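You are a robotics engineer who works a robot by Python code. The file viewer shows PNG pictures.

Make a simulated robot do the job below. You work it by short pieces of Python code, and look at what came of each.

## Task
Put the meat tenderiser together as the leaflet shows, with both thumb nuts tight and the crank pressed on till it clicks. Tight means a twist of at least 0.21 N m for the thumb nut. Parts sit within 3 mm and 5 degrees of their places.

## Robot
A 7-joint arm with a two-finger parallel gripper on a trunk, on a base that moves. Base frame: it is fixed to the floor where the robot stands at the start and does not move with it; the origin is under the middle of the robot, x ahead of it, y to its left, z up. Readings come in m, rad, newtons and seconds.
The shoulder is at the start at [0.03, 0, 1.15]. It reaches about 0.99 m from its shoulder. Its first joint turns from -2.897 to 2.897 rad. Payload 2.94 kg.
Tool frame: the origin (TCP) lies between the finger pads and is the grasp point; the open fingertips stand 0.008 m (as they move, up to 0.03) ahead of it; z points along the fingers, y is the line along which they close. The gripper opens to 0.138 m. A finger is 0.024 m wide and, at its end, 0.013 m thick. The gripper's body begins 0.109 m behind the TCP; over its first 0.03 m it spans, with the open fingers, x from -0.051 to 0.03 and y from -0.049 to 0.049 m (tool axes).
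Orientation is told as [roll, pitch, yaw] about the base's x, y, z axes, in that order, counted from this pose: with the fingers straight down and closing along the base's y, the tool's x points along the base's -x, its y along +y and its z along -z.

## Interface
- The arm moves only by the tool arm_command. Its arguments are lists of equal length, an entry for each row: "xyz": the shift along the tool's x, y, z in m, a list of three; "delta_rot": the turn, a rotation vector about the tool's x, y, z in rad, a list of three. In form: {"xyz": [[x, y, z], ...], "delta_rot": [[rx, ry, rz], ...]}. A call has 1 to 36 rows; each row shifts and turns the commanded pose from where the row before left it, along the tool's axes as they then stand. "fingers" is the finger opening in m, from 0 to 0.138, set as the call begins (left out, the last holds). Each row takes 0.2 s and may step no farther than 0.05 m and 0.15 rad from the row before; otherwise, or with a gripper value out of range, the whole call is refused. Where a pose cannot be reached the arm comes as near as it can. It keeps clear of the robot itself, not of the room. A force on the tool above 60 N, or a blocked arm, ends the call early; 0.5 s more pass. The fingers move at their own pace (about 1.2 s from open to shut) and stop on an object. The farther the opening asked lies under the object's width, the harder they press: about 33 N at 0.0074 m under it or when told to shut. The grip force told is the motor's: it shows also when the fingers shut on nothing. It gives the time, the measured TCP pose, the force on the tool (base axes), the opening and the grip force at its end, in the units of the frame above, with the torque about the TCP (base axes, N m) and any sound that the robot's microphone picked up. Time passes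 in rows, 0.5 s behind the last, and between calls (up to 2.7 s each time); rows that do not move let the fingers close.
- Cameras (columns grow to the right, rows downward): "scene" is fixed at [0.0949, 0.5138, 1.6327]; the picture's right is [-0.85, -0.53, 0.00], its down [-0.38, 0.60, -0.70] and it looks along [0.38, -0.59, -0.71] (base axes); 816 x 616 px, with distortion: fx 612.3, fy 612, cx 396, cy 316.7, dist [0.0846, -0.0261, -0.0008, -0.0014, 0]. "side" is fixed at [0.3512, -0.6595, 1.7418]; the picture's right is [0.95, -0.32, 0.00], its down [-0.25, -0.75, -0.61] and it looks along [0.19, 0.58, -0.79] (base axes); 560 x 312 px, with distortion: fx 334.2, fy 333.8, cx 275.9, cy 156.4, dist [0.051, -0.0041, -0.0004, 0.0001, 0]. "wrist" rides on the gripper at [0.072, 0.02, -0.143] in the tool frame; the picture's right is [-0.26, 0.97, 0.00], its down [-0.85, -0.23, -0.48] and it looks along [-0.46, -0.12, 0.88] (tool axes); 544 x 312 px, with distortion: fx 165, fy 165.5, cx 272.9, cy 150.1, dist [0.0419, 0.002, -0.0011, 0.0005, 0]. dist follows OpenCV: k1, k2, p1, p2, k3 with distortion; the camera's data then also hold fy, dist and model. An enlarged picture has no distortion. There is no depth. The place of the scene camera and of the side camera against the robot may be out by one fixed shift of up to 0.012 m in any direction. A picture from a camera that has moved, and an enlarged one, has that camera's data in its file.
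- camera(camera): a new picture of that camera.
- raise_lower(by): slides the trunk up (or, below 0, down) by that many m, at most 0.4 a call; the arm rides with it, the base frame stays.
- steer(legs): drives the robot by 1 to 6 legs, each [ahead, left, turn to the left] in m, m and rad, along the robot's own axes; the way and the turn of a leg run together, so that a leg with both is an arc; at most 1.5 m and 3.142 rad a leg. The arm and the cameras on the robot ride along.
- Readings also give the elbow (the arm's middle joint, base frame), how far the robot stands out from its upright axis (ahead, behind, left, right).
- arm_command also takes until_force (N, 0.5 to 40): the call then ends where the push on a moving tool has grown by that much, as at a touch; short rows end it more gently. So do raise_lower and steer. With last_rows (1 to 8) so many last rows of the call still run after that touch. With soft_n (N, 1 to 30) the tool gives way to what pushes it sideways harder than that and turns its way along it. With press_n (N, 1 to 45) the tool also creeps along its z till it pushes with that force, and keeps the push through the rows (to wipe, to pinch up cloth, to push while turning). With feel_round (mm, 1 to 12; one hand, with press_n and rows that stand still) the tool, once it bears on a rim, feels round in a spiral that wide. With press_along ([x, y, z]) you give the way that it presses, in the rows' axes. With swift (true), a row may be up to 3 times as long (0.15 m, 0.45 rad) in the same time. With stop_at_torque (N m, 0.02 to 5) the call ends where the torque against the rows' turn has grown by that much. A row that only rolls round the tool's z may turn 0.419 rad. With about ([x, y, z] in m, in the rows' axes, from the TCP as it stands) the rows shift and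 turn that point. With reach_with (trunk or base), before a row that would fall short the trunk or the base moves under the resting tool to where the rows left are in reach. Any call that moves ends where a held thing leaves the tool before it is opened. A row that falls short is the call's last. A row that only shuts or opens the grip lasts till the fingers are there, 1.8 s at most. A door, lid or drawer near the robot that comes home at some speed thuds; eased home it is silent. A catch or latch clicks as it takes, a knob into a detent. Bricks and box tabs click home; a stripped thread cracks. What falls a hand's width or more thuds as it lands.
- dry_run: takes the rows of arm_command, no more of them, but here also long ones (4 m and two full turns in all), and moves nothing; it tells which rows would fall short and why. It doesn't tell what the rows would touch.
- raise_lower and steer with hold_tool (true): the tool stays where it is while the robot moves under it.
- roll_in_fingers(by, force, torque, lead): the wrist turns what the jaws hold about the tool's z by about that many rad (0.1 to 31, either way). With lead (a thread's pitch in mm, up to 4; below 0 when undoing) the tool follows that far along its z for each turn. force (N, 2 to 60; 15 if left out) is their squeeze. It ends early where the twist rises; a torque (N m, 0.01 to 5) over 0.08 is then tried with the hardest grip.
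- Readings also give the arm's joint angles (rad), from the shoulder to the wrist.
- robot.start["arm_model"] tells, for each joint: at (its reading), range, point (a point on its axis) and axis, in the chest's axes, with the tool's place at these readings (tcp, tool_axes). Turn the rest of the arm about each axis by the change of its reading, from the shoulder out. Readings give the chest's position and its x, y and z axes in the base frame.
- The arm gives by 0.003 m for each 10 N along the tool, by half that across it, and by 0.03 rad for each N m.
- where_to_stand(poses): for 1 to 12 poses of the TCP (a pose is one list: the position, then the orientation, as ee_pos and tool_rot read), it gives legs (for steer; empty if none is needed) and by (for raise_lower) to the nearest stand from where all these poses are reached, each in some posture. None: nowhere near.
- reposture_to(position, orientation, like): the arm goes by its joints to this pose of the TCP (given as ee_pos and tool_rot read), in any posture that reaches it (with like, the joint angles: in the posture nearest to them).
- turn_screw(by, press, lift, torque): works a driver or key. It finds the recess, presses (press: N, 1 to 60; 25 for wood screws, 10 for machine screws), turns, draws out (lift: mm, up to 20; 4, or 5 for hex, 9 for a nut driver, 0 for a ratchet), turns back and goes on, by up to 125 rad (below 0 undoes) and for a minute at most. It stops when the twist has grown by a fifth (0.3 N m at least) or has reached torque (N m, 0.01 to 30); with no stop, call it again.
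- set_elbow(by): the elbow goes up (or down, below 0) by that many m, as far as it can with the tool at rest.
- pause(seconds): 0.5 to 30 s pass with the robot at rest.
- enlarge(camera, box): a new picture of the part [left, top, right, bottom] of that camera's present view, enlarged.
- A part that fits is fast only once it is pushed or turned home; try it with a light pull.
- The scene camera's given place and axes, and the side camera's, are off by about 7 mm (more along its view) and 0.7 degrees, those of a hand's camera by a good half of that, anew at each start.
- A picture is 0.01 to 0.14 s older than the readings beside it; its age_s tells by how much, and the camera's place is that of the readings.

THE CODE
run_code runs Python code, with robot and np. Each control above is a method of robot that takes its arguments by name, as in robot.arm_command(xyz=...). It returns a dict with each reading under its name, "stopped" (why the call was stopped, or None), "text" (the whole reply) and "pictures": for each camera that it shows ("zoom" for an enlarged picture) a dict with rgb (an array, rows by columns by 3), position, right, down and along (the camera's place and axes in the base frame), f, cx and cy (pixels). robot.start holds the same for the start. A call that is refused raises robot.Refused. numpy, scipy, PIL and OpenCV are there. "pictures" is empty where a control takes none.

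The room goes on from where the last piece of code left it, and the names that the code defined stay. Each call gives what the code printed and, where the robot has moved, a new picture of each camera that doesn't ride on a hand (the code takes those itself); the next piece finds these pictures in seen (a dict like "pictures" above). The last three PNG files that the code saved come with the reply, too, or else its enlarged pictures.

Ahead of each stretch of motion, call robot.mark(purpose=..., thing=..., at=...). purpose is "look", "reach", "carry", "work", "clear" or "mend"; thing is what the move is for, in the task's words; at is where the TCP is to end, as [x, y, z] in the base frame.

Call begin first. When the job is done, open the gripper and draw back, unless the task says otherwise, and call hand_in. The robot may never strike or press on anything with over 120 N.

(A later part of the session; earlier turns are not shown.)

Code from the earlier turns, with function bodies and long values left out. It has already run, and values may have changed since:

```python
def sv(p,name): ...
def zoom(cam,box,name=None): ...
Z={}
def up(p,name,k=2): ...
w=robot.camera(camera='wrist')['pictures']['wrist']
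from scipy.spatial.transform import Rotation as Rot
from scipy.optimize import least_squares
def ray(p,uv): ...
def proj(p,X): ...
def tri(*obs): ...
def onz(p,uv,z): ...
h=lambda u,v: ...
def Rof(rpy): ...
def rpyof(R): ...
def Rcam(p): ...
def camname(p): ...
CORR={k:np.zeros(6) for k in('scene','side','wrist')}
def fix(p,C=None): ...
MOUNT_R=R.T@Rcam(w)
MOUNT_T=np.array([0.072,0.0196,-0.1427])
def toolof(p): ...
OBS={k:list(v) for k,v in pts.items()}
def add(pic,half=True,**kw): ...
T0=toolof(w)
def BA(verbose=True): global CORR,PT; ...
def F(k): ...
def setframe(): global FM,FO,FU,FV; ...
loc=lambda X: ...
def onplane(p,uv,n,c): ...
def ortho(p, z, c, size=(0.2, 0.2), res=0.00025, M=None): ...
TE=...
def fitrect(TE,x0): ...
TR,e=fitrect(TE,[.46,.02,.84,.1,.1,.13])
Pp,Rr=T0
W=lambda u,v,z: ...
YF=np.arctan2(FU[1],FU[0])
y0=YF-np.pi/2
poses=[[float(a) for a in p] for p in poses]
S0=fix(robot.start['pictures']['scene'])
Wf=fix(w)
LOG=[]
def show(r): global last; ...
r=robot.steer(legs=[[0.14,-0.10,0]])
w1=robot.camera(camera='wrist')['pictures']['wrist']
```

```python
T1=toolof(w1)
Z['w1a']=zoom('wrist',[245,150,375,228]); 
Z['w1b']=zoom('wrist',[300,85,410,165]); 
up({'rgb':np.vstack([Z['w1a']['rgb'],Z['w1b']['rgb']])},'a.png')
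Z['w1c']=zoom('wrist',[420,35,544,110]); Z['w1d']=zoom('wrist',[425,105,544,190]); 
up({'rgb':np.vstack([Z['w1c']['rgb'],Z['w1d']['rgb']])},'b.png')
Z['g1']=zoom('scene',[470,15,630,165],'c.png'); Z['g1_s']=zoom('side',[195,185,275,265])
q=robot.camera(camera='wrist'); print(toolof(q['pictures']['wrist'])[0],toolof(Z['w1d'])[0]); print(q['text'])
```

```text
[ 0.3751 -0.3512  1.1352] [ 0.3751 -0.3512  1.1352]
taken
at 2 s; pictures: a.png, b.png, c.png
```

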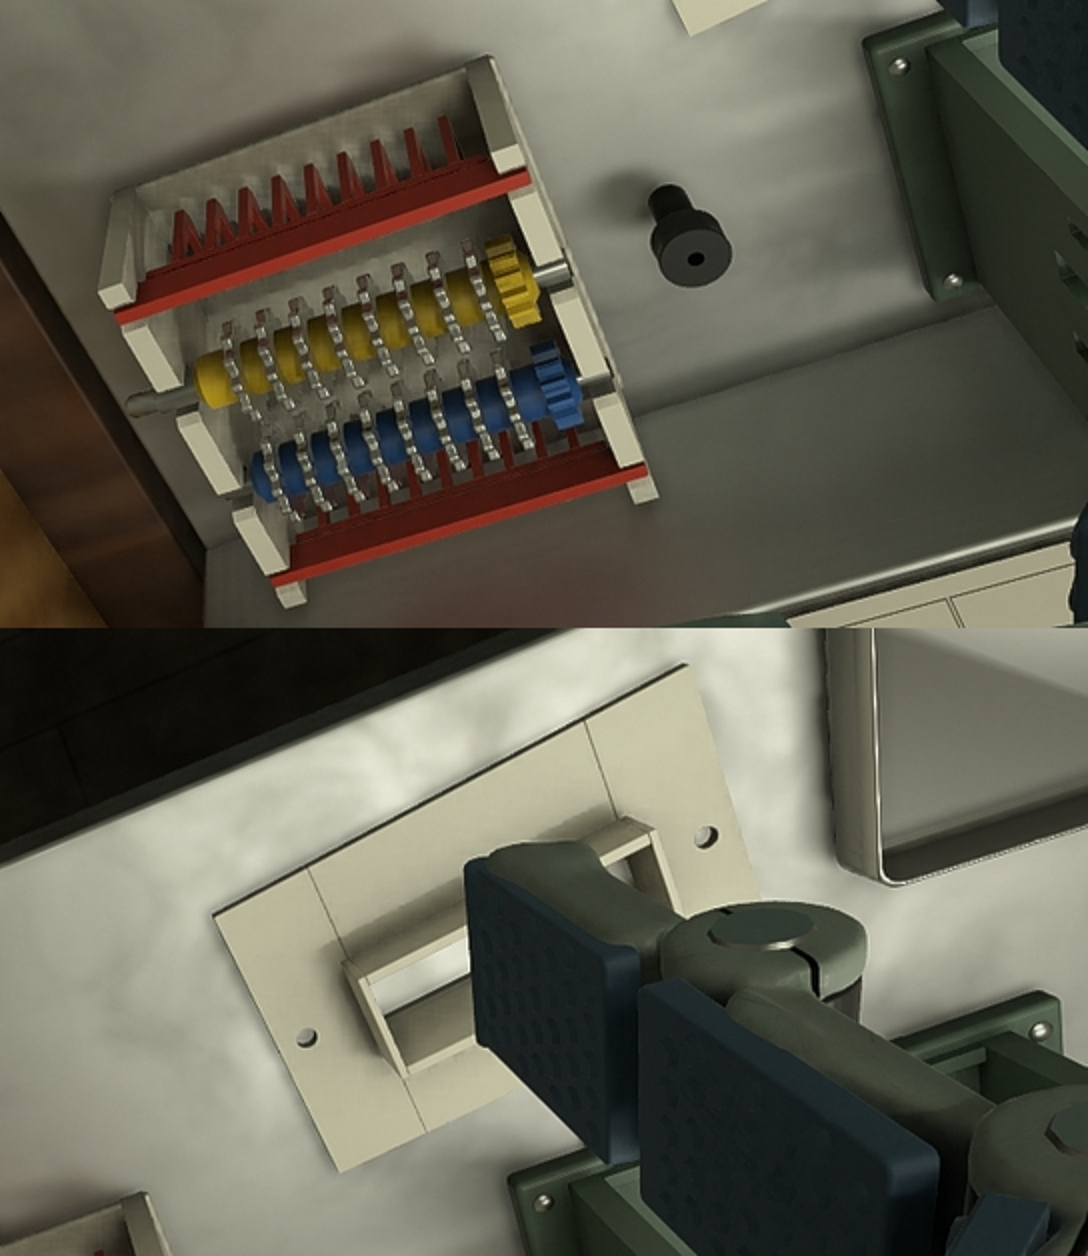

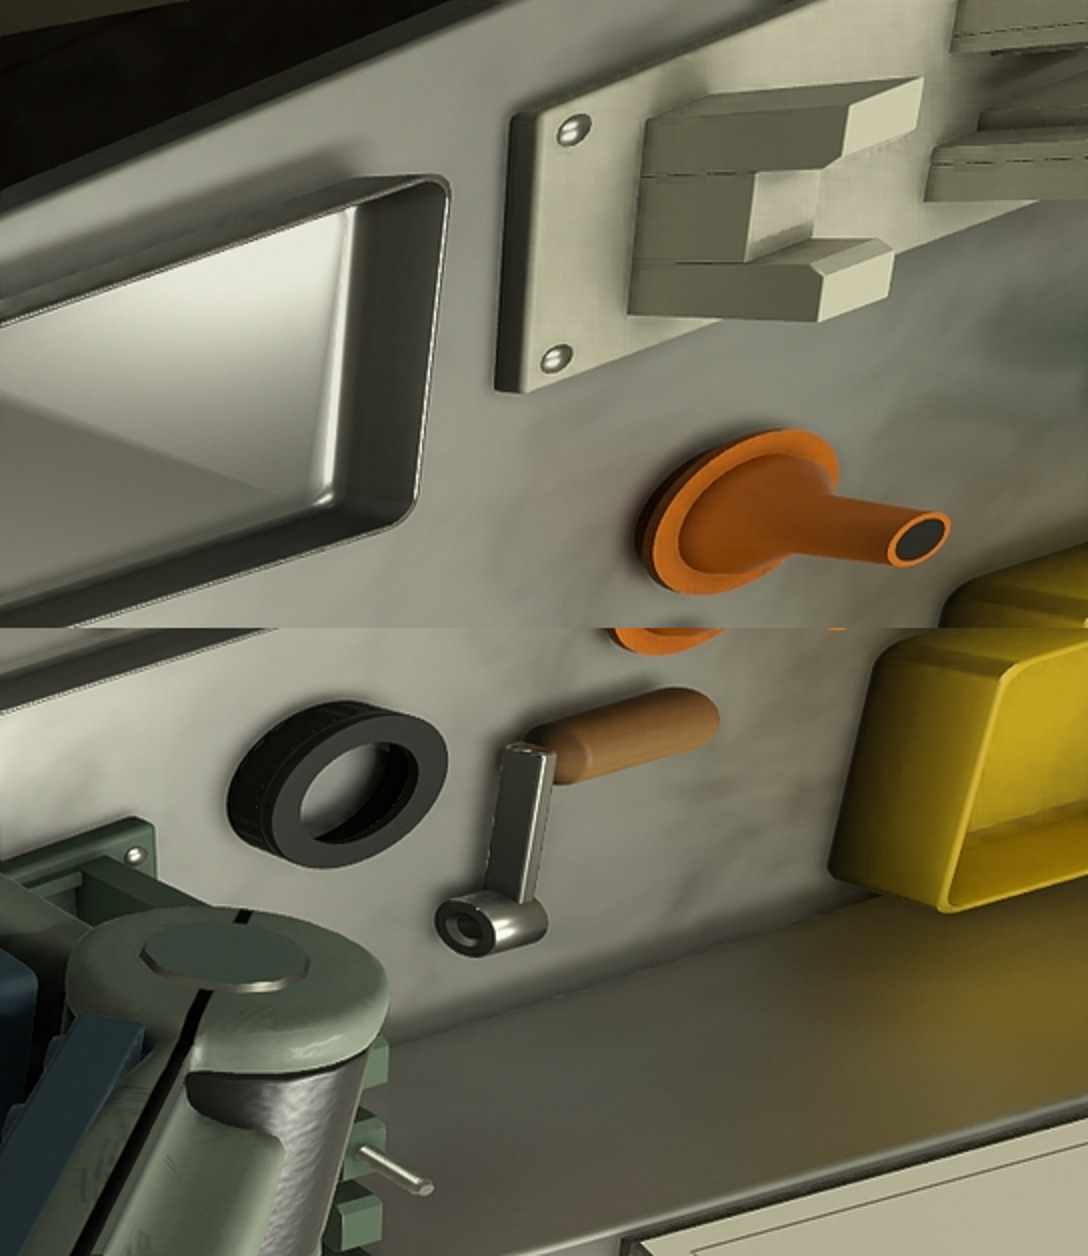

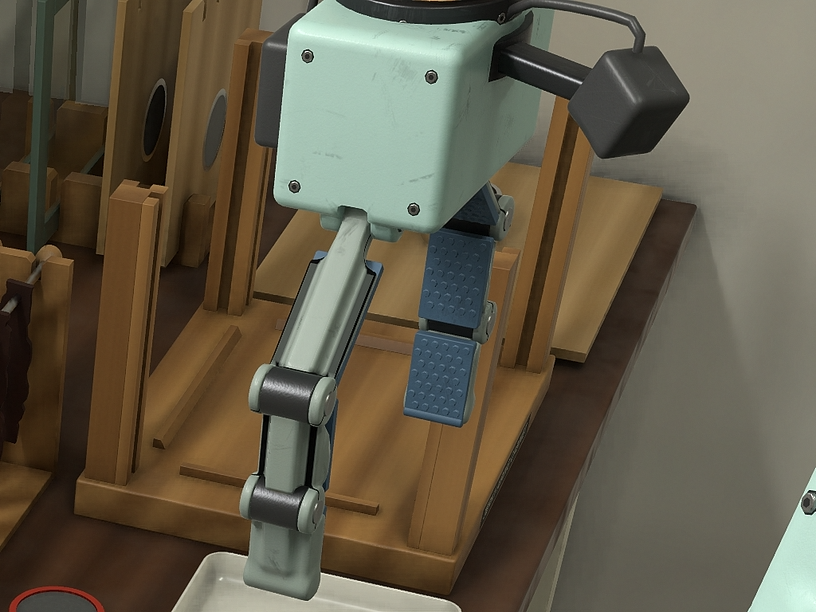

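```python
add('w1a',nut1=(696,259),scrFR=(899,66),scrBR=(953,281),covBR=(690,35),cFLf=(527,172),cFLb=(531,183),cFRf=(115,315),cFRb=(121,325),cBLf=(645,467),cBLb=(648,475),cBRf=(271,578),cBRb=(275,586))
add('w1b',covFL=(686,667-628),covFR=(214,917-628),covBR=(339,1173-628),covholeL=(706,837-628),covholeR=(307,1038-628),scrFL=(1041,1030-628),scrFR=(543,1203-628))
add('w1c',gscr2=(573,130),gscr3=(557,359),orange=(920,539))
add('w1d',studL=(426,1189-628))
STOP={}; PICSTOP={}
def newstop(name,r,wp):
    Pc,Rc_=toolof(wp); STOP[name]=dict(cam=(Pc,Rc_),ee=(np.array(r['ee_pos']),Rof(r['tool_rot'])),campos=np.array(wp['position']))
newstop('s0',robot.start,w); newstop('s1',last,w1)
TP={'padL+':((.0115,-.069,.008),.0008),'padL-':((-.0115,-.069,.008),.0008),'padR+':((.0115,.069,.008),.0008),'padR-':((-.0115,.069,.008),.0008),
'bs1':((-.02,.049,-.17),.02),'bs2':((.02,.049,-.17),.02),'bs3':((-.02,.049,-.12),.02),'bs4':((.02,.049,-.12),.02)}
TOBS=[('wpL','s0','padL+',h(562,56)),('wpL','s0','padL-',h(672,268)),('wpR','s0','padR+',h(307,115)),('wpR','s0','padR-',h(326,377)),
('g0t','s0','padL+',(524,264)),('g0t','s0','padL-',(429,240)),('g1','s1','padL+',(463,427)),('g1','s1','padL-',(403,414)),
('g0','s0','bs1',(322,81)),('g0','s0','bs2',(447,105.5)),('g0','s0','bs3',(299.5,198)),('g0','s0','bs4',(419,224)),
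('g1','s1','bs1',(307.5,56)),('g1','s1','bs2',(431,76.5)),('g1','s1','bs3',(294,187)),('g1','s1','bs4',(413.5,209))]
LEVEL=[['wLFo','wLFi','wLBo','wLBi','wRFi','wRFo','wRBi','wRBo'],['covFL','covFR','covBL','covBR','covholeL','covholeR'],['scrFL','scrFR','scrBR','scrBL'],['cFLf','cFLb','cFRf','cFRb','cBLf','cBLb','cBRf','cBRb'],['gscr','gscr2','gscr3'],['nut1','nut2'],['studL','studR']]
def stopof(p):
    for k,s in STOP.items():
        if np.allclose(s['campos'],p['position'],atol=2e-5): return k
DS={}
def tpose(s,D=None):
    d=(D if D is not None else DS).get(s,np.zeros(6)); P_,R_=STOP[s]['cam']; return P_+d[:3],Rot.from_rotvec(d[3:]).as_matrix()@R_
def fix(p,C=None,D=None):
    n=camname(p); c=(C or CORR)[n]; Rr=Rcam(p); o=np.array(p['position']); q=dict(p)
    if n=='wrist':
        s=stopof(p)
        if s: P_,R_=tpose(s,D); o=P_+R_@MOUNT_T; Rr=R_@MOUNT_R
    q['position']=o+Rr@c[:3]; M=Rr@Rot.from_rotvec(c[3:]).as_matrix(); q['right'],q['down'],q['along']=M.T; return q
def BA(verbose=True,only=None):
    global CORR,PT,DS,TPT
    names=[k for k in OBS if len({(camname(Z[a]),stopof(Z[a])) for a,b in OBS[k]})>1]; stops=list(STOP); tn=list(TP); cams=list(CORR)
    X0=np.array([tri(*[(fix(Z[a]),b) for a,b in OBS[k]])[0] for k in names])
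    by={}
    for i,k in enumerate(names):
        for a,b in OBS[k]: by.setdefault(a,[]).append((i,b))
    pics=set(by)|{t[0] for t in TOBS}; n1=18+6*len(stops); n2=n1+3*len(tn)
    def unpack(x): return {c:x[6*i:6*i+6] for i,c in enumerate(cams)},{s:x[18+6*i:24+6*i] for i,s in enumerate(stops)},dict(zip(tn,x[n1:n2].reshape(-1,3))),x[n2:].reshape(-1,3)
    cache={}
    def res(x,lab=None):
        C,D,T,X=unpack(x); key=x[:n1].tobytes()
        if cache.get('k')!=key: cache['k']=key; cache['F']={a:fix(Z[a],C,D) for a in pics}; cache['P']={s:tpose(s,D) for s in stops}
        Fx=cache['F']; TPs=cache['P']; r=[]
        for c in cams: r.append(C[c]/(np.array([.007,.007,.009,.009,.009,.009]) if c!='wrist' else np.array([.003,.003,.004,.005,.005,.005])))
        for s in stops:
            r.append(D[s]/np.r_[[.0005]*3,[.001]*3]); P_,R_=TPs[s]; E=R_@STOP[s]['ee'][1].T
            r.append((P_-STOP[s]['ee'][0])/.0005); r.append(np.array([E[2,1],E[0,2],E[1,0]])/.001)
        for k in tn: r.append((T[k]-TP[k][0])/TP[k][1])
        r.append(np.r_[T['padL+']*[1,-1,1]-T['padR+'],T['padL+']*[-1,1,1]-T['padL-'],T['padR+']*[-1,1,1]-T['padR-'],T['bs1']*[-1,1,1]-T['bs2'],T['bs3']*[-1,1,1]-T['bs4'],(T['bs1']-T['bs3'])[:2]]/.0003); r.append([(T['bs3'][1]-.049)/.001])
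        for a,l in by.items():
            Xi=X[[i for i,b in l]]; e=proj(Fx[a],Xi)-np.array([b for i,b in l]); d=(Xi-Fx[a]['position'])@Fx[a]['along']
            sg=np.hypot(0.8 if Z[a]['rgb'].shape[1]>800 else 0.5,0.00025*Fx[a]['f']/d); r.append((e/sg[:,None]).ravel())
            if lab is not None:
                for j,(i,b) in enumerate(l): lab.append((names[i],a,np.round(e[j]*d[j]/Fx[a]['f']*1000,1),round(float(np.linalg.norm(e[j]/sg[j])),1)))
        for g in LEVEL:
            z=X[[names.index(k) for k in g if k in names],2]; r.append((z-z.mean())/.0002)
        for a,s,t,uv in TOBS:
            P_,R_=TPs[s]; Xi=P_+R_@T[t]; d=(Xi-Fx[a]['position'])@Fx[a]['along']; e=(proj(Fx[a],Xi)[0]-uv)*d/Fx[a]['f']; sg=.0005 if t.startswith('pad') else .0003; r.append(e/sg)
            if lab is not None: lab.append((t,a,np.round(e*1000,1),round(float(np.linalg.norm(e/sg)),1)))
        return np.concatenate(r)
    x0=np.r_[np.concatenate([CORR[c] for c in cams]),np.concatenate([DS.get(s,np.zeros(6)) for s in stops]),np.array([TP[k][0] for k in tn]).ravel(),X0.ravel()]
    s=least_squares(res,x0,loss='soft_l1',f_scale=2.,x_scale=1e-3,max_nfev=15)
    CORR,DS,TPT,X=unpack(s.x); PT=dict(zip(names,X)); lab=[];res(s.x,lab)
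    sd=np.sqrt(np.diag(np.linalg.inv(s.jac.T@s.jac)))[n2:].reshape(-1,3)
    if verbose:
        print('cost',s.cost,len(s.fun)-len(s.x),CORR,DS,TPT)
        for k,q in zip(names,sd):
            if only is None or k in only: print(k,PT[k],np.round(q*1000,1))
        for l in lab:
            if l[3]>2: print('  big',l)
KEY=['studL','studR','wLFo','wRBo','scrFL','nut1','nut2','covholeL','covholeR','cFLf','cBRb']
import time; t=time.time(); BA(only=KEY); print(time.time()-t)
setframe(); TR,e=fitrect(TE,TR); print(TR,e)
```

```text
cost 34.25182733158111 219 {'scene': array([-0.0031, -0.0027,  0.012 , -0.0082,  0.0038,  0.009 ]), 'side': array([ 0.0087,  0.0041,  0.0078, -0.0076,  0.0019, -0.0031]), 'wrist': array([-0.0014, -0.0005, -0.0003, -0.0005, -0.0025,  0.0021])} {'s0': array([-0.    ,  0.0001,  0.0004, -0.0001,  0.0003, -0.0001]), 's1': array([-0.0001, -0.0003,  0.    , -0.0001, -0.0006,  0.0008])} {'padL+': array([ 0.012 , -0.0691,  0.008 ]), 'padL-': array([-0.012 , -0.0691,  0.008 ]), 'padR+': array([0.0119, 0.0691, 0.008 ]), 'padR-': array([-0.0119,  0.0691,  0.008 ]), 'bs1': array([-0.021 ,  0.0491, -0.1642]), 'bs2': array([ 0.0209,  0.0491, -0.1642]), 'bs3': array([-0.0209,  0.0491, -0.1222]), 'bs4': array([ 0.021 ,  0.0491, -0.1223])}
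studL [0.6439 0.0097 0.9627] [1.5 1.3 1.1]
studR [ 0.664  -0.1387  0.9627] [1.5 1.1 1.1]
scrFL [0.5871 0.0179 0.8299] [1.5 1.3 1.4]
nut1 [ 0.6586 -0.254   0.8579] [1.4 0.9 1.4]
nut2 [0.4523 0.3301 0.8579] [1.6 2.1 1.4]
covholeL [ 0.484  -0.0955  0.8228] [1.1 0.9 1.4]
covholeR [ 0.5219 -0.2408  0.8228] [1.1 0.8 1.4]
wLFo [0.5838 0.0076 0.9428] [1.4 1.3 1.1]
wRBo [ 0.7246 -0.1371  0.9427] [1.7 1.1 1.2]
cFLf [ 0.5842 -0.3113  0.8831] [1.2 0.8 1.3]
cBRb [ 0.7595 -0.4495  0.883 ] [1.7 1.2 1.3]
2.7027130126953125
[0.4567 0.0131 0.8436 0.0746 0.0994 0.135 ] [-0.2 -0.3  0.4  0.1 -0.5  0.3 -0.5 -0.2  0.   0.7  0.4  0.1 -0.1 -0.4 -0.   0.3]
at 2 s; pictures: none, as the robot has not moved
```

```python
from scipy.spatial.transform import Slerp
CMD=list(tpose('s1'))
def Ry(yaw): return Rof([0,0,yaw])
def plan(wps,start=None,step=.04,astep=.13,blend=.04,ease=True):
    P0,Ra=start or CMD; Ps=[np.array(P0,float)];Rs=[Ra]
    for q in wps:
        if isinstance(q,tuple) and len(q)==2: Ps.append(np.array(q[0],float));Rs.append(q[1])
        else: Ps.append(np.array(q,float));Rs.append(Rs[-1])
    L=[max(np.linalg.norm(Ps[i+1]-Ps[i])/step,Rot.from_matrix(Rs[i].T@Rs[i+1]).magnitude()/astep,1e-4) for i in range(len(Ps)-1)]
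    S=np.r_[0,np.cumsum(L)]; sl=Slerp(S,Rot.from_matrix(np.array(Rs))); Ps=np.array(Ps)
    lin=lambda s:np.array([np.interp(s,S,Ps[:,k]) for k in range(3)])
    def pos(s):
        for i in range(1,len(Ps)-1):
            b=min(blend/step,L[i-1]/2,L[i]/2)
            if abs(s-S[i])<b:
                t=(s-S[i]+b)/(2*b); return (1-t)**2*lin(S[i]-b)+2*t*(1-t)*Ps[i]+t*t*lin(S[i]+b)
        return lin(s)
    n=max(1,int(np.ceil(S[-1]-1e-6)))
    while True:
        v=np.ones(n)
        if ease: k=np.arange(n); v=np.minimum(1,np.minimum((k+1)/3,(n-k)/3))
        if v.sum()>=S[-1]-1e-6: break
        n+=1
    ss=np.cumsum(v)/v.sum()*S[-1]
    return [(pos(s),sl(min(s,S[-1])).as_matrix()) for s in ss]
def rows(path,start=None):
    P_,R_=start or CMD; a=[];b=[]
    for p,Rn in path:
        a.append((R_.T@(p-P_)).tolist()); b.append(Rot.from_matrix(R_.T@Rn).as_rotvec().tolist()); P_,R_=p,Rn
    return a,b
NS=[2]
def here():
    global cur,wp
    wp=robot.camera(camera='wrist')['pictures']['wrist']; Pc,Rc_=toolof(wp); Pe,Re=np.array(last['ee_pos']),Rof(last['tool_rot'])
    cur=((Pc+Pe)/2,Rot.from_matrix([Rc_,Re]).mean().as_matrix())
    print('  cam-cmd mm',np.round((Pc-CMD[0])@FM*1000,1),'ee-cmd',np.round((Pe-CMD[0])@FM*1000,1),'rot mrad',np.round(Rot.from_matrix(Rc_@CMD[1].T).as_rotvec()@FM*1000,1),np.round(Rot.from_matrix(Re@CMD[1].T).as_rotvec()@FM*1000,1),'loc',loc(cur[0]),'F',np.round(np.array(last['wrist_force'])@FM,1))
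def run(path,hold=0,**kw):
    global CMD
    path=list(path)+[path[-1]]*hold; a,b=rows(path); r=robot.arm_command(xyz=a,delta_rot=b,**kw); show(r)
    CMD=[path[-1][0].copy(),path[-1][1].copy()]; here()
    if r['stopped']: print('STOPPED',r['stopped']); CMD=[cur[0].copy(),CMD[1]]
    return r
def go(wps,hold=0,step=.04,astep=.13,blend=.04,ease=True,**kw): return run(plan(wps,None,step,astep,blend,ease),hold,**kw)
def grip(wd,n=1):
    r=robot.arm_command(xyz=[[0,0,0]]*n,delta_rot=[[0,0,0]]*n,fingers=wd); show(r); here(); return r
def dry(wps,**kw):
    a,b=rows(plan(wps,**kw)); print(len(a),robot.dry_run(xyz=a,delta_rot=b)['text'])
Rt=Ry(TR[3]-np.pi/2)
pth=[([.445,-.05,1.0],Ry(-1.25)),([TR[0],TR[1],.905],Rt)]
dry(pth,blend=.08)
```

```text
15 every row is in reach
at 2 s; pictures: scene, side
```

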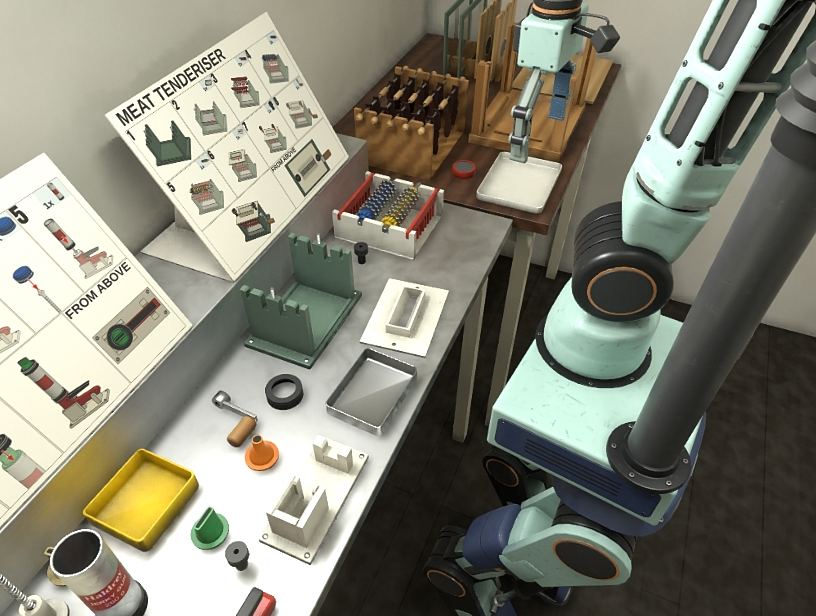

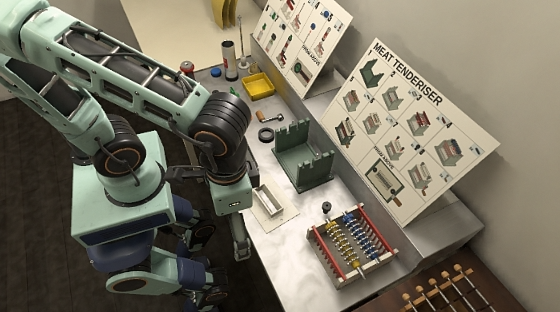

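```python
robot.mark(purpose='reach',thing='tray',at=[float(TR[0]),float(TR[1]),.85])
r=go(pth,blend=.08,fingers=.122)
newstop('s2',r,wp); Z['w2']=wp; up(wp,'a.png')
```

```text
t: 5.9 | ee_pos: [0.458, 0.014, 0.9047] | tool_rot: [0.0, -0.006, -1.496] | wrist_force: [-0.7, 0.0, 0.4] | wrist_torque: [-0.04, -0.04, 0.01] | grip_width: 0.1219 | finger_force: 0.0 | joint angles: [-0.709, 0.321, -0.347, 2.433, 0.25, 0.419, 1.642] | joints allow a turn about the tool's z of: [2.269, -5.934] | chest position: [0.141, -0.1001, 1.1517]
  cam-cmd mm [ 2.7  1.2 -2. ] ee-cmd [ 1.4  0.7 -0.3] rot mrad [-4.1  0.9 -1.5] [-6.   0.4  0.2] loc [-0.1829  0.1044  0.9039] F [-0.7  0.1  0.4]
at 6 s; pictures: scene, side, a.png
```

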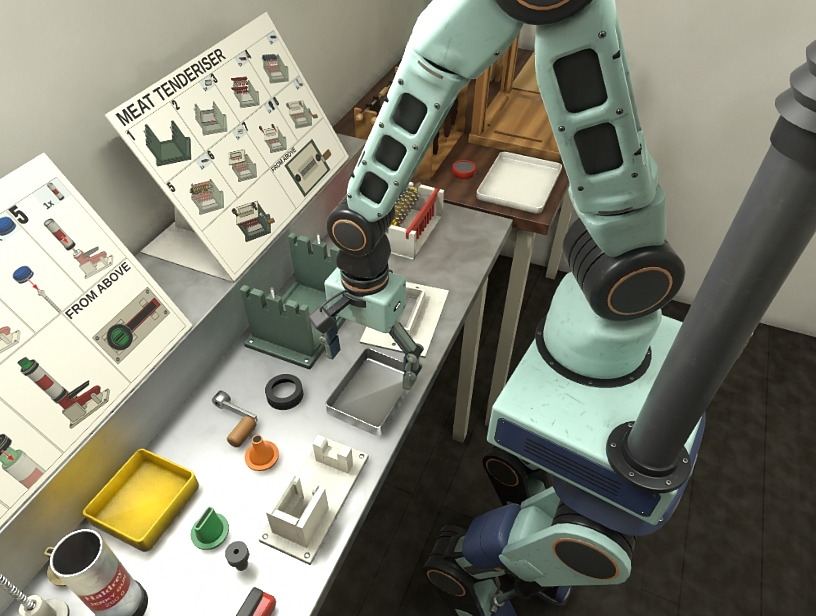

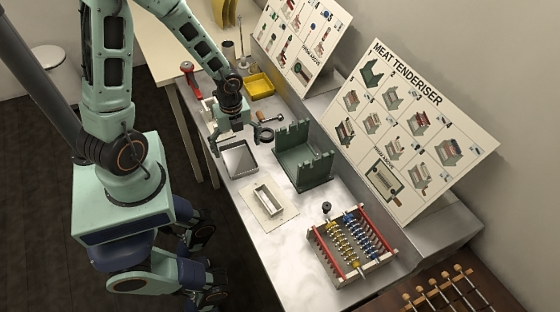

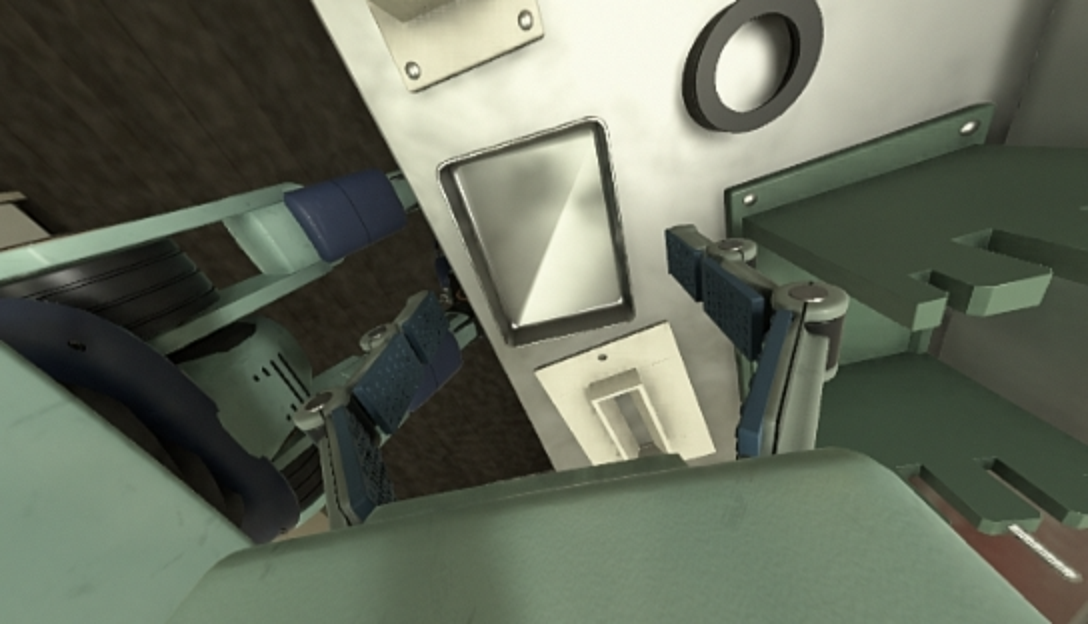

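```python
def zz(name,cam,boxes,out):
    ims=[]
    for s,b in zip('abcd',boxes):
        Z[name+s]=zoom(cam,b); ims.append(Z[name+s]['rgb'])
    print([i.shape for i in ims]); up({'rgb':np.vstack(ims)},out)
zz('w2','wrist',[[190,0,320,90],[210,120,380,235]],'a.png')
zz('w2x','wrist',[[355,50,544,175],[430,215,544,300]],'b.png')
Z['g2']=zoom('scene',[300,270,450,395],'c.png'); Z['g2_s']=zoom('side',[190,95,290,165])
```

```text
[(314, 544, 3), (314, 544, 3)]
[(314, 544, 3), (314, 544, 3)]
at 6 s; pictures: a.png, b.png, c.png
```

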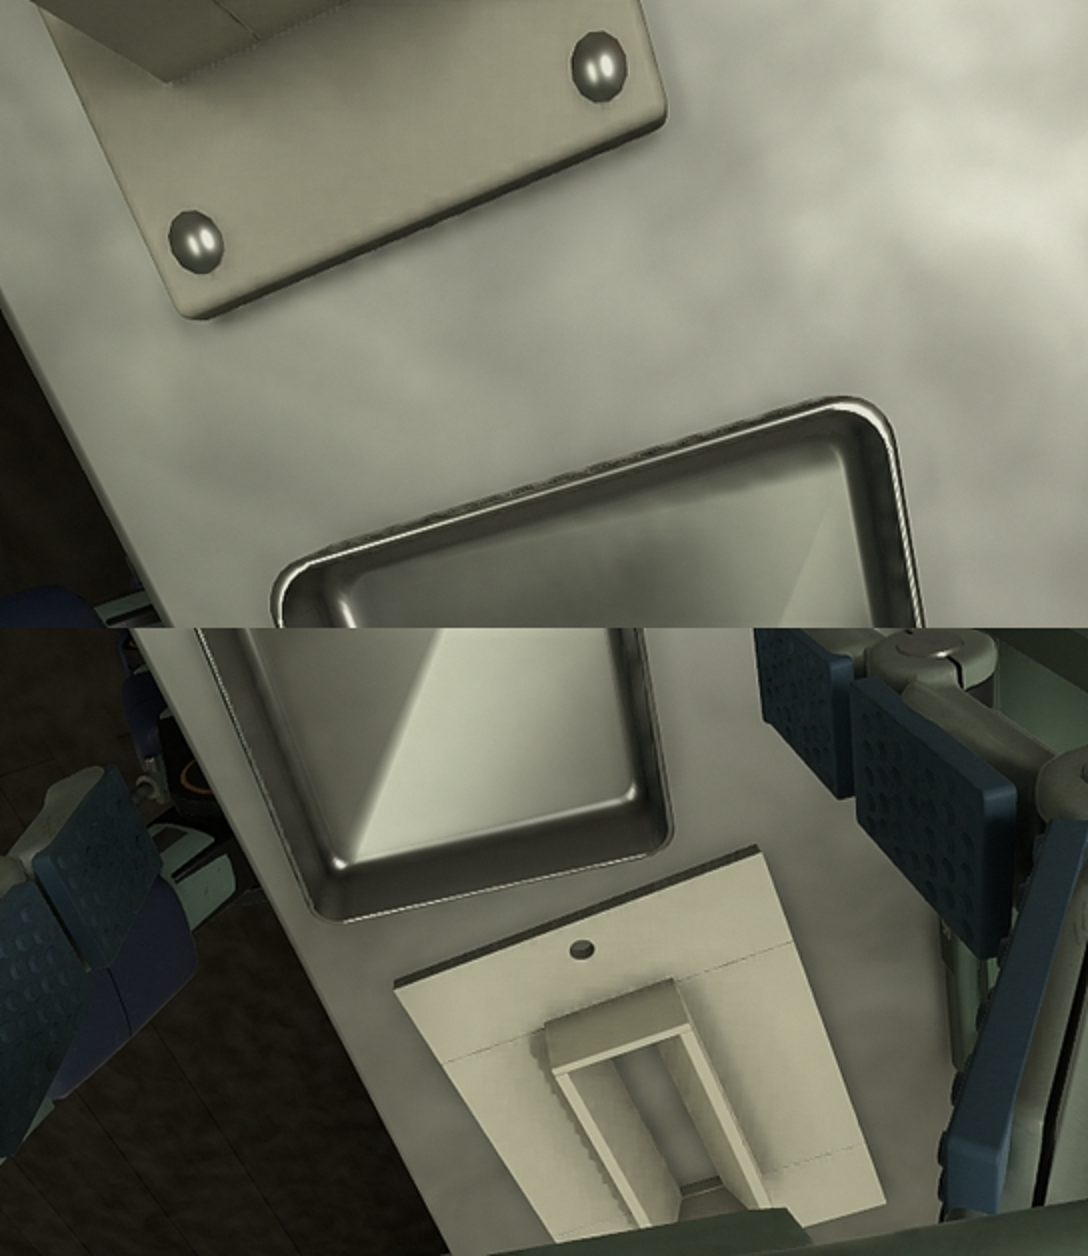

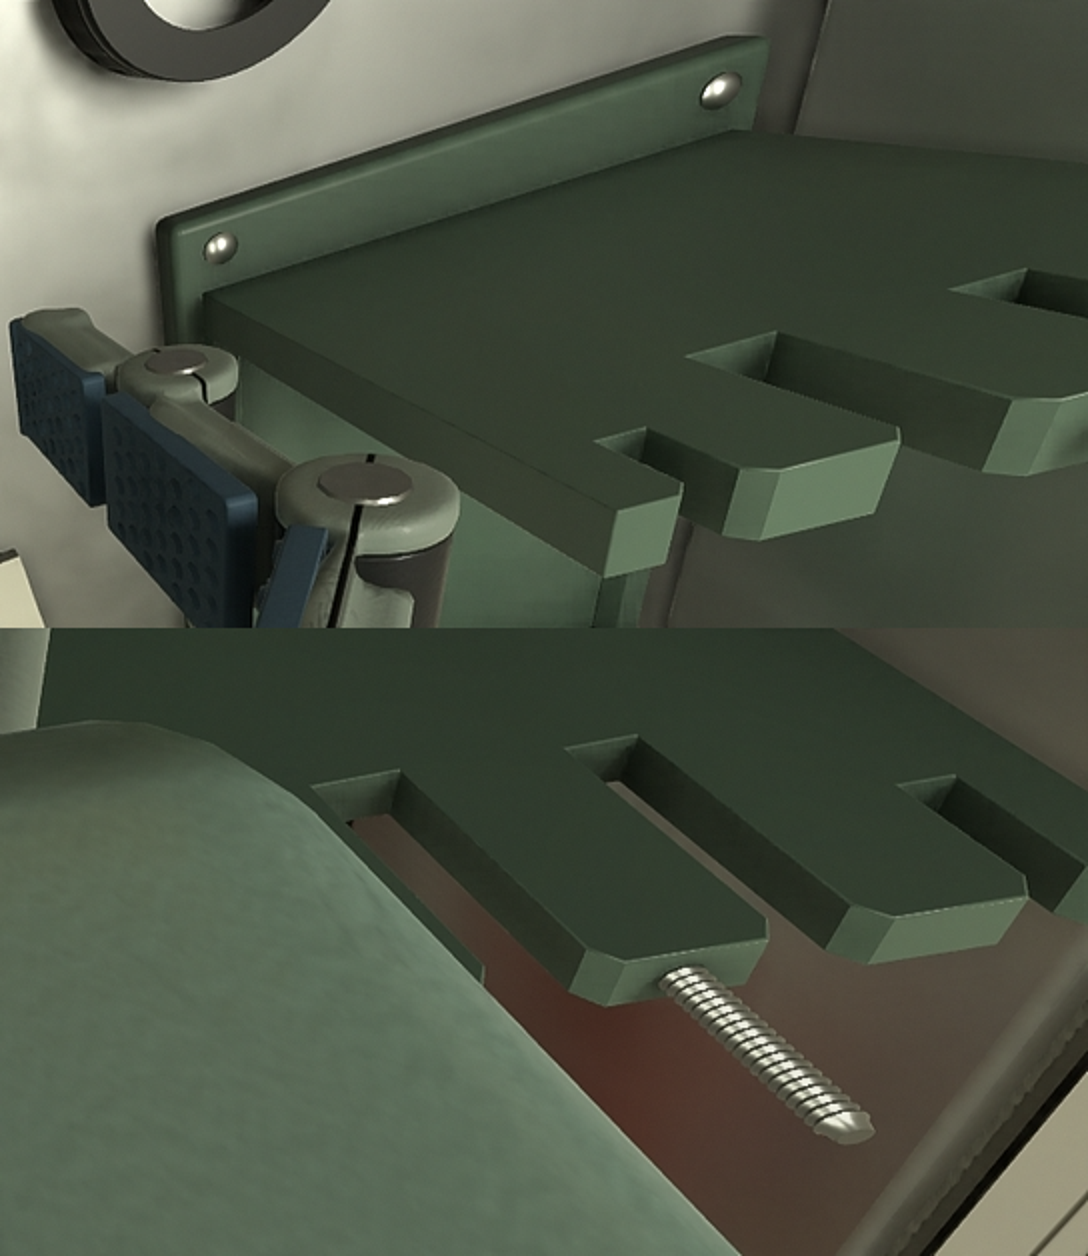

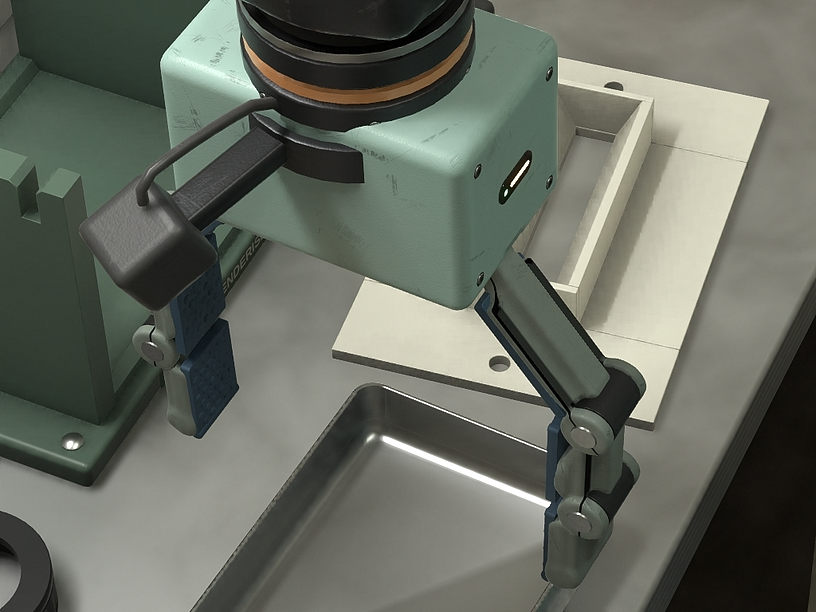

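```python
add('w2a',gscr2=(197,241),gscr3=(599,66))
add('w2b',covFL=(394,989-628),covBL=(763,854-628),covBR=(886,1203-628),covholeL=(582,950-628),chFL=(553,1074-628),chBL=(690,1023-628))
add('w2xa',scrFL=(220,248),scrBL=(720,91),wLFo=(615,511),wLFi=(604,577))
add('w2xb',studR=(856,1134-628))
TP.update(bm1=((-.021,-.049,-.1642),.0004),bm2=((.021,-.049,-.1642),.0004),bm3=((-.021,-.049,-.1222),.0004),bm4=((.021,-.049,-.1222),.0004))
TOBS+=[('g2','s2','bm2',(478,171)),('g2','s2','bm1',(549,74)),('g2','s2','bm4',(481,279)),('g2','s2','bm3',(549,182)),('g0_s','s0','bm2',h(300,18)),('g0_s','s0','bm4',h(364,130)),('g0_s','s0','bm3',h(568,83))]
BA(only=KEY); setframe(); YF=np.arctan2(FU[1],FU[0]); print(FO,np.degrees(YF))
TE2=TE+[('w2a','L',h(340,547)),('w2a','L',h(800,411)),('w2a','B',h(903,480)),('w2a','B',h(922,610)),('w2b','B',h(648,640-628)),('w2b','B',h(672,810-628)),('w2b','R',h(630,858-628)),('w2b','R',h(360,919-628)),('w2b','F',h(199,640-628)),('w2b','F',h(303,890-628))]
TR,e=fitrect(TE2,TR); print(TR,e)
for k in PT:
    if k[0]=='w': print(k,loc(PT[k]))
def intool(a,uv,ax,val,T=None):
    P_,R_=T or (tpose(stopof(Z[a])) if stopof(Z[a]) else toolof(Z[a])); return R_.T@(onplane(F(a),uv,R_[:,ax],P_+R_[:,ax]*val)-P_)
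print(intool('w2xa',h(9,322),0,.012),intool('w2xa',h(9,322),1,.061),intool('w2xa',h(20,429),0,-.012),intool('w2b',h(163,870-628),0,-.012),intool('w2b',h(163,870-628),1,-.061))
print((tpose('s2')[0]-CMD[0])@FM)
```

```text
cost 51.83619200239643 265 {'scene': array([-0.0015, -0.0038,  0.011 , -0.009 ,  0.0019,  0.0096]), 'side': array([ 0.0078,  0.0033,  0.0069, -0.0081,  0.0033, -0.0037]), 'wrist': array([-0.0018, -0.0004,  0.0004, -0.0015, -0.0013,  0.002 ])} {'s0': array([-0.0002, -0.    ,  0.0004, -0.0001,  0.0003,  0.0001]), 's1': array([-0.0001, -0.0002,  0.0001, -0.0001, -0.0006,  0.0007]), 's2': array([-0.0004, -0.0002,  0.0007, -0.0013, -0.0001,  0.0009])} {'padL+': array([ 0.0119, -0.0689,  0.0078]), 'padL-': array([-0.012 , -0.0689,  0.0078]), 'padR+': array([0.0119, 0.0688, 0.0079]), 'padR-': array([-0.0119,  0.0687,  0.0079]), 'bs1': array([-0.0209,  0.0486, -0.1644]), 'bs2': array([ 0.021 ,  0.0486, -0.1644]), 'bs3': array([-0.0209,  0.0486, -0.1224]), 'bs4': array([ 0.021 ,  0.0485, -0.1224]), 'bm1': array([-0.0208, -0.0487, -0.1642]), 'bm2': array([ 0.0211, -0.0489, -0.1642]), 'bm3': array([-0.021 , -0.0487, -0.1221]), 'bm4': array([ 0.021 , -0.0489, -0.1222])}
studL [0.6444 0.0096 0.9628] [0.6 0.6 0.7]
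studR [ 0.6646 -0.1386  0.9628] [0.6 0.6 0.7]
scrFL [0.5879 0.018  0.8298] [0.6 0.5 0.8]
nut1 [ 0.6593 -0.254   0.8578] [0.6 0.5 0.8]
nut2 [0.4528 0.3304 0.8578] [0.8 0.8 0.8]
covholeL [ 0.4845 -0.0956  0.8226] [0.4 0.4 0.7]
covholeR [ 0.5226 -0.2408  0.8226] [0.5 0.5 0.7]
wLFo [0.5842 0.0076 0.943 ] [0.6 0.5 0.7]
wRBo [ 0.7253 -0.137   0.943 ] [0.7 0.6 0.7]
cFLf [ 0.5849 -0.3113  0.8829] [0.5 0.5 0.8]
cBRb [ 0.7606 -0.4496  0.8828] [0.8 0.7 0.8]
  big ('covFL', 'w2b', array([0.2, 0.8]), 2.1)
[ 0.6545 -0.0645  0.    ] 7.756495933941219
[0.4573 0.0133 0.8433 0.0739 0.0998 0.1347] [-0.4 -0.5 -0.  -0.4 -0.5  0.2 -0.6 -0.3  0.2  1.   0.2 -0.1 -0.3 -0.6 -0.   0.4  0.1 -0.4  0.3  0.   0.7 -0.2  0.8  0.6 -0.2  0.1]
wLFo [-0.06    0.0809  0.943 ]
wLFi [-0.0597  0.069   0.9429]
wLBo [0.0598 0.081  0.943 ]
wLBi [0.06   0.0687 0.943 ]
wRFi [-0.0603 -0.069   0.943 ]
wRFo [-0.06   -0.0811  0.943 ]
wRBi [ 0.0599 -0.0694  0.943 ]
wRBo [ 0.0603 -0.0814  0.943 ]
[0.012  0.0606 0.0148] [0.0114 0.061  0.0164] [-0.012   0.0612  0.0171] [-0.012  -0.0608  0.0128] [-0.0122 -0.061   0.013 ]
[ 0.0023  0.001  -0.0013]
at 6 s; pictures: none, as the robot has not moved
```

```python
CMD=list(tpose('s2'))
Rt=Ry(TR[3]-np.pi/2)
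r=go([([TR[0],TR[1],.851],Rt)],step=.025)
r=grip(.088)
newstop('s3',r,wp)
zz('w3','wrist',[[170,20,380,140],[190,110,380,220]],'a.png')
Z['g3']=zoom('scene',[305,320,455,440],'b.png')
```

```text
t: 7.3 | ee_pos: [0.4569, 0.0118, 0.8513] | tool_rot: [0.003, 0.005, -1.496] | wrist_force: [0.2, -1.0, 0.5] | wrist_torque: [-0.01, 0.0, -0.02] | grip_width: 0.1219 | finger_force: 0.1 | joint angles: [-0.557, 0.475, -0.195, 2.445, 0.387, 0.244, 1.499] | joints allow a turn about the tool's z of: [2.269, -6.109] | chest position: [0.141, -0.1001, 1.1517]
  cam-cmd mm [-0.8  0.5 -0.5] ee-cmd [-0.6 -1.4  0.3] rot mrad [ 7.7 -2.2 -0.1] [ 4.8 -3.3  0.9] loc [-0.1856  0.1032  0.8509] F [ 0.1 -1.   0.5]
t: 8.0 | ee_pos: [0.4568, 0.0117, 0.8516] | tool_rot: [0.004, 0.005, -1.496] | wrist_force: [-0.8, -0.3, 0.1] | mean force: [-0.41, 0.19, 0.54] | wrist_torque: [0.03, 0.0, 0.01] | grip_width: 0.0999 | finger_force: 32.9 | joint angles: [-0.557, 0.473, -0.195, 2.445, 0.387, 0.244, 1.499] | joints allow a turn about the tool's z of: [2.269, -6.109] | chest position: [0.1411, -0.1001, 1.1517]
  cam-cmd mm [-0.9  0.5 -0.2] ee-cmd [-0.7 -1.5  0.6] rot mrad [ 7.8 -2.8 -0.1] [ 4.7 -4.3  0.9] loc [-0.1857  0.1032  0.8512] F [-0.8 -0.2  0.1]
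[(314, 544, 3), (314, 544, 3)]
at 8 s; pictures: scene, side, a.png, b.png
```

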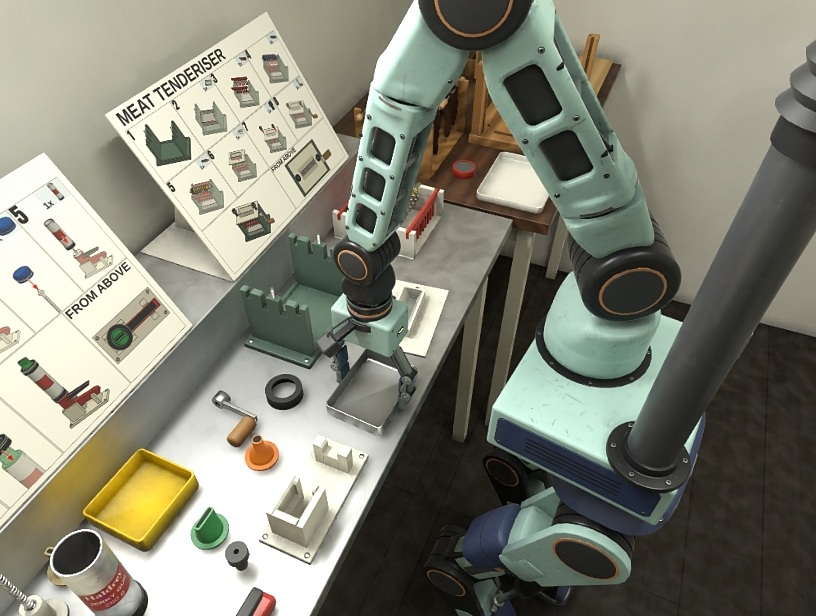

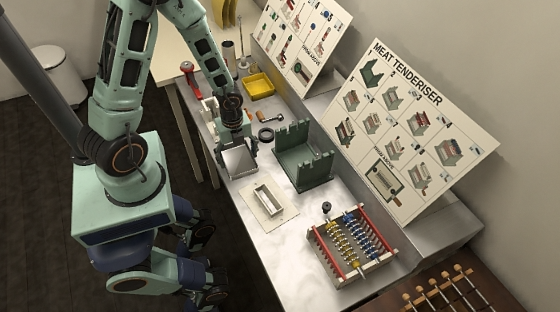

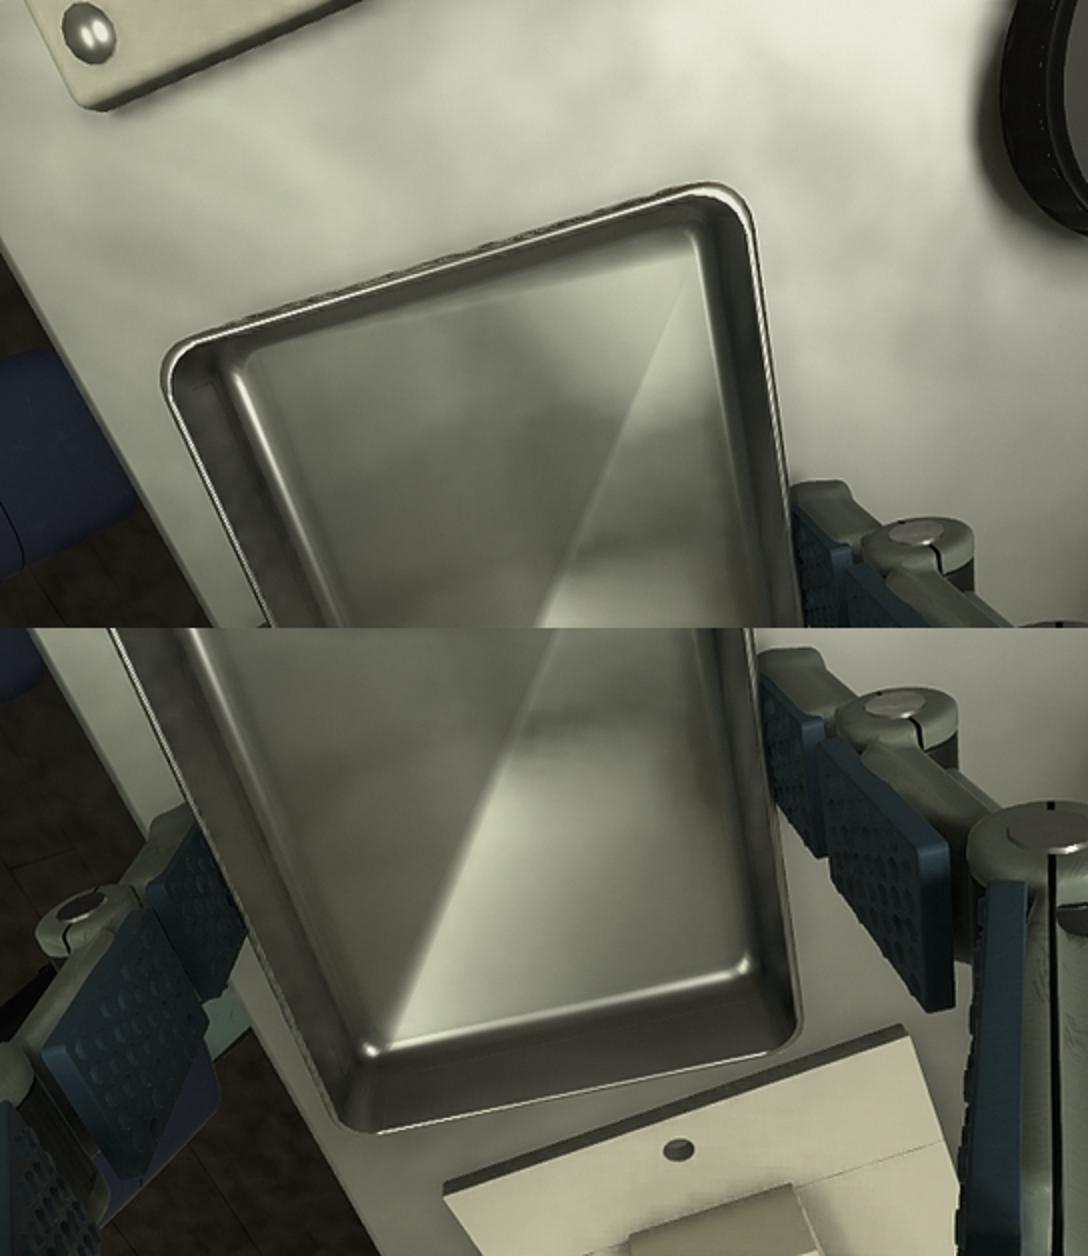

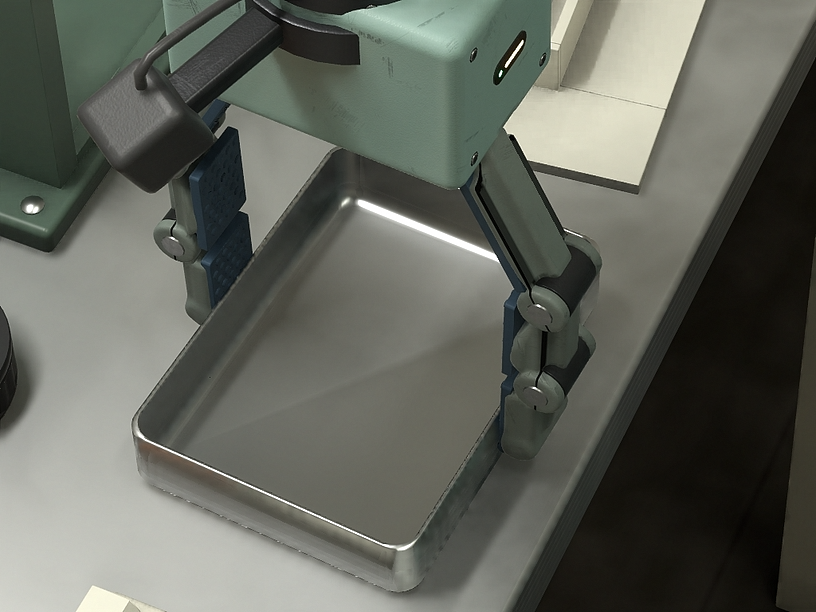

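```python
TE3=[('w3a','L',h(220,333)),('w3a','L',h(660,198)),('w3a','B',h(760,270)),('w3a','B',h(786,450)),('w3a','F',h(172,420)),('w3a','F',h(260,615)),('w3b','B',h(757,640-628)),('w3b','B',h(802,990-628)),('w3b','R',h(750,1057-628)),('w3b','R',h(400,1130-628)),('w3b','F',h(111,640-628)),('w3b','F',h(325,1095-628))]
T3,e=fitrect(TE3+[],TR); print(T3,e)
def fitrect2(TE,x0,dims):
    def r(x):
        c=np.array([x[0],x[1],x[2]]);u=np.array([np.cos(x[3]),np.sin(x[3]),0]);v=np.array([-u[1],u[0],0]);o=[]
        for a,s,uv in TE:
            X=onz(F(a),uv,x[2])-c; o.append({'B':X@u-dims[0]/2,'F':X@u+dims[0]/2,'L':X@v-dims[1]/2,'R':X@v+dims[1]/2}[s])
        return np.array(o)
    s=least_squares(r,x0[:4]); return s.x,np.round(s.fun*1000,1)
T3,e=fitrect2(TE3,TR,(.1,.135)); print(T3,e)
P_,R_=tpose('s3'); trayT=R_.T@(T3[:3]-P_); trayYaw=T3[3]-np.pi/2-rpyof(R_)[2]; print(trayT,trayYaw)
RF=Ry(YF-np.pi/2)
CMD[1]=Rot.from_rotvec(FM@np.array([.004,-.001,0])).as_matrix()@CMD[1]
robot.mark(purpose='carry',thing='tray',at=W(0,0,.8615).tolist())
r=go([(CMD[0]+[0,0,.047],Rt),(W(-.135,0.01,.898),RF),(W(-.118,0,.895),RF)],blend=.025,step=.03)
newstop('s4',r,wp); Z['w4']=wp; up(wp,'b.png')
zz('w4','wrist',[[280,30,480,145],[290,150,460,250]],'a.png')
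```

```text
[0.4686 0.0862 0.9936 0.0739 0.     0.    ] [ 0.  0. -0. -0. -0. -0. -0. -0.  0.  0. -0. -0.]
[0.4562 0.0141 0.8416 0.0786] [-0.3 -0.6  0.4  0.5 -0.4 -0.9  0.6 -0.2  0.4  0.5 -0.2  0.3]
[ 0.0004 -0.0002  0.0092] 0.004709332386075404
t: 10.2 | ee_pos: [0.5344, -0.0808, 0.8962] | tool_rot: [0.0, -0.005, -1.435] | wrist_force: [-0.3, -0.2, -1.0] | wrist_torque: [-0.01, -0.05, -0.01] | grip_width: 0.0999 | finger_force: 32.4 | joint angles: [-0.344, 0.438, -0.321, 2.26, 0.281, 0.48, 1.234] | joints allow a turn about the tool's z of: [2.618, -5.585] | chest position: [0.1411, -0.1, 1.1517]
  cam-cmd mm [-1.7  0.9  0. ] ee-cmd [-3.2  0.1  1.2] rot mrad [-3.2 -0.5  1. ] [-5.  -0.   0.4] loc [-0.1205  0.0005  0.8956] F [-0.3 -0.2 -1. ]
[(314, 544, 3), (314, 544, 3)]
at 10 s; pictures: scene, side, b.png, a.png
```

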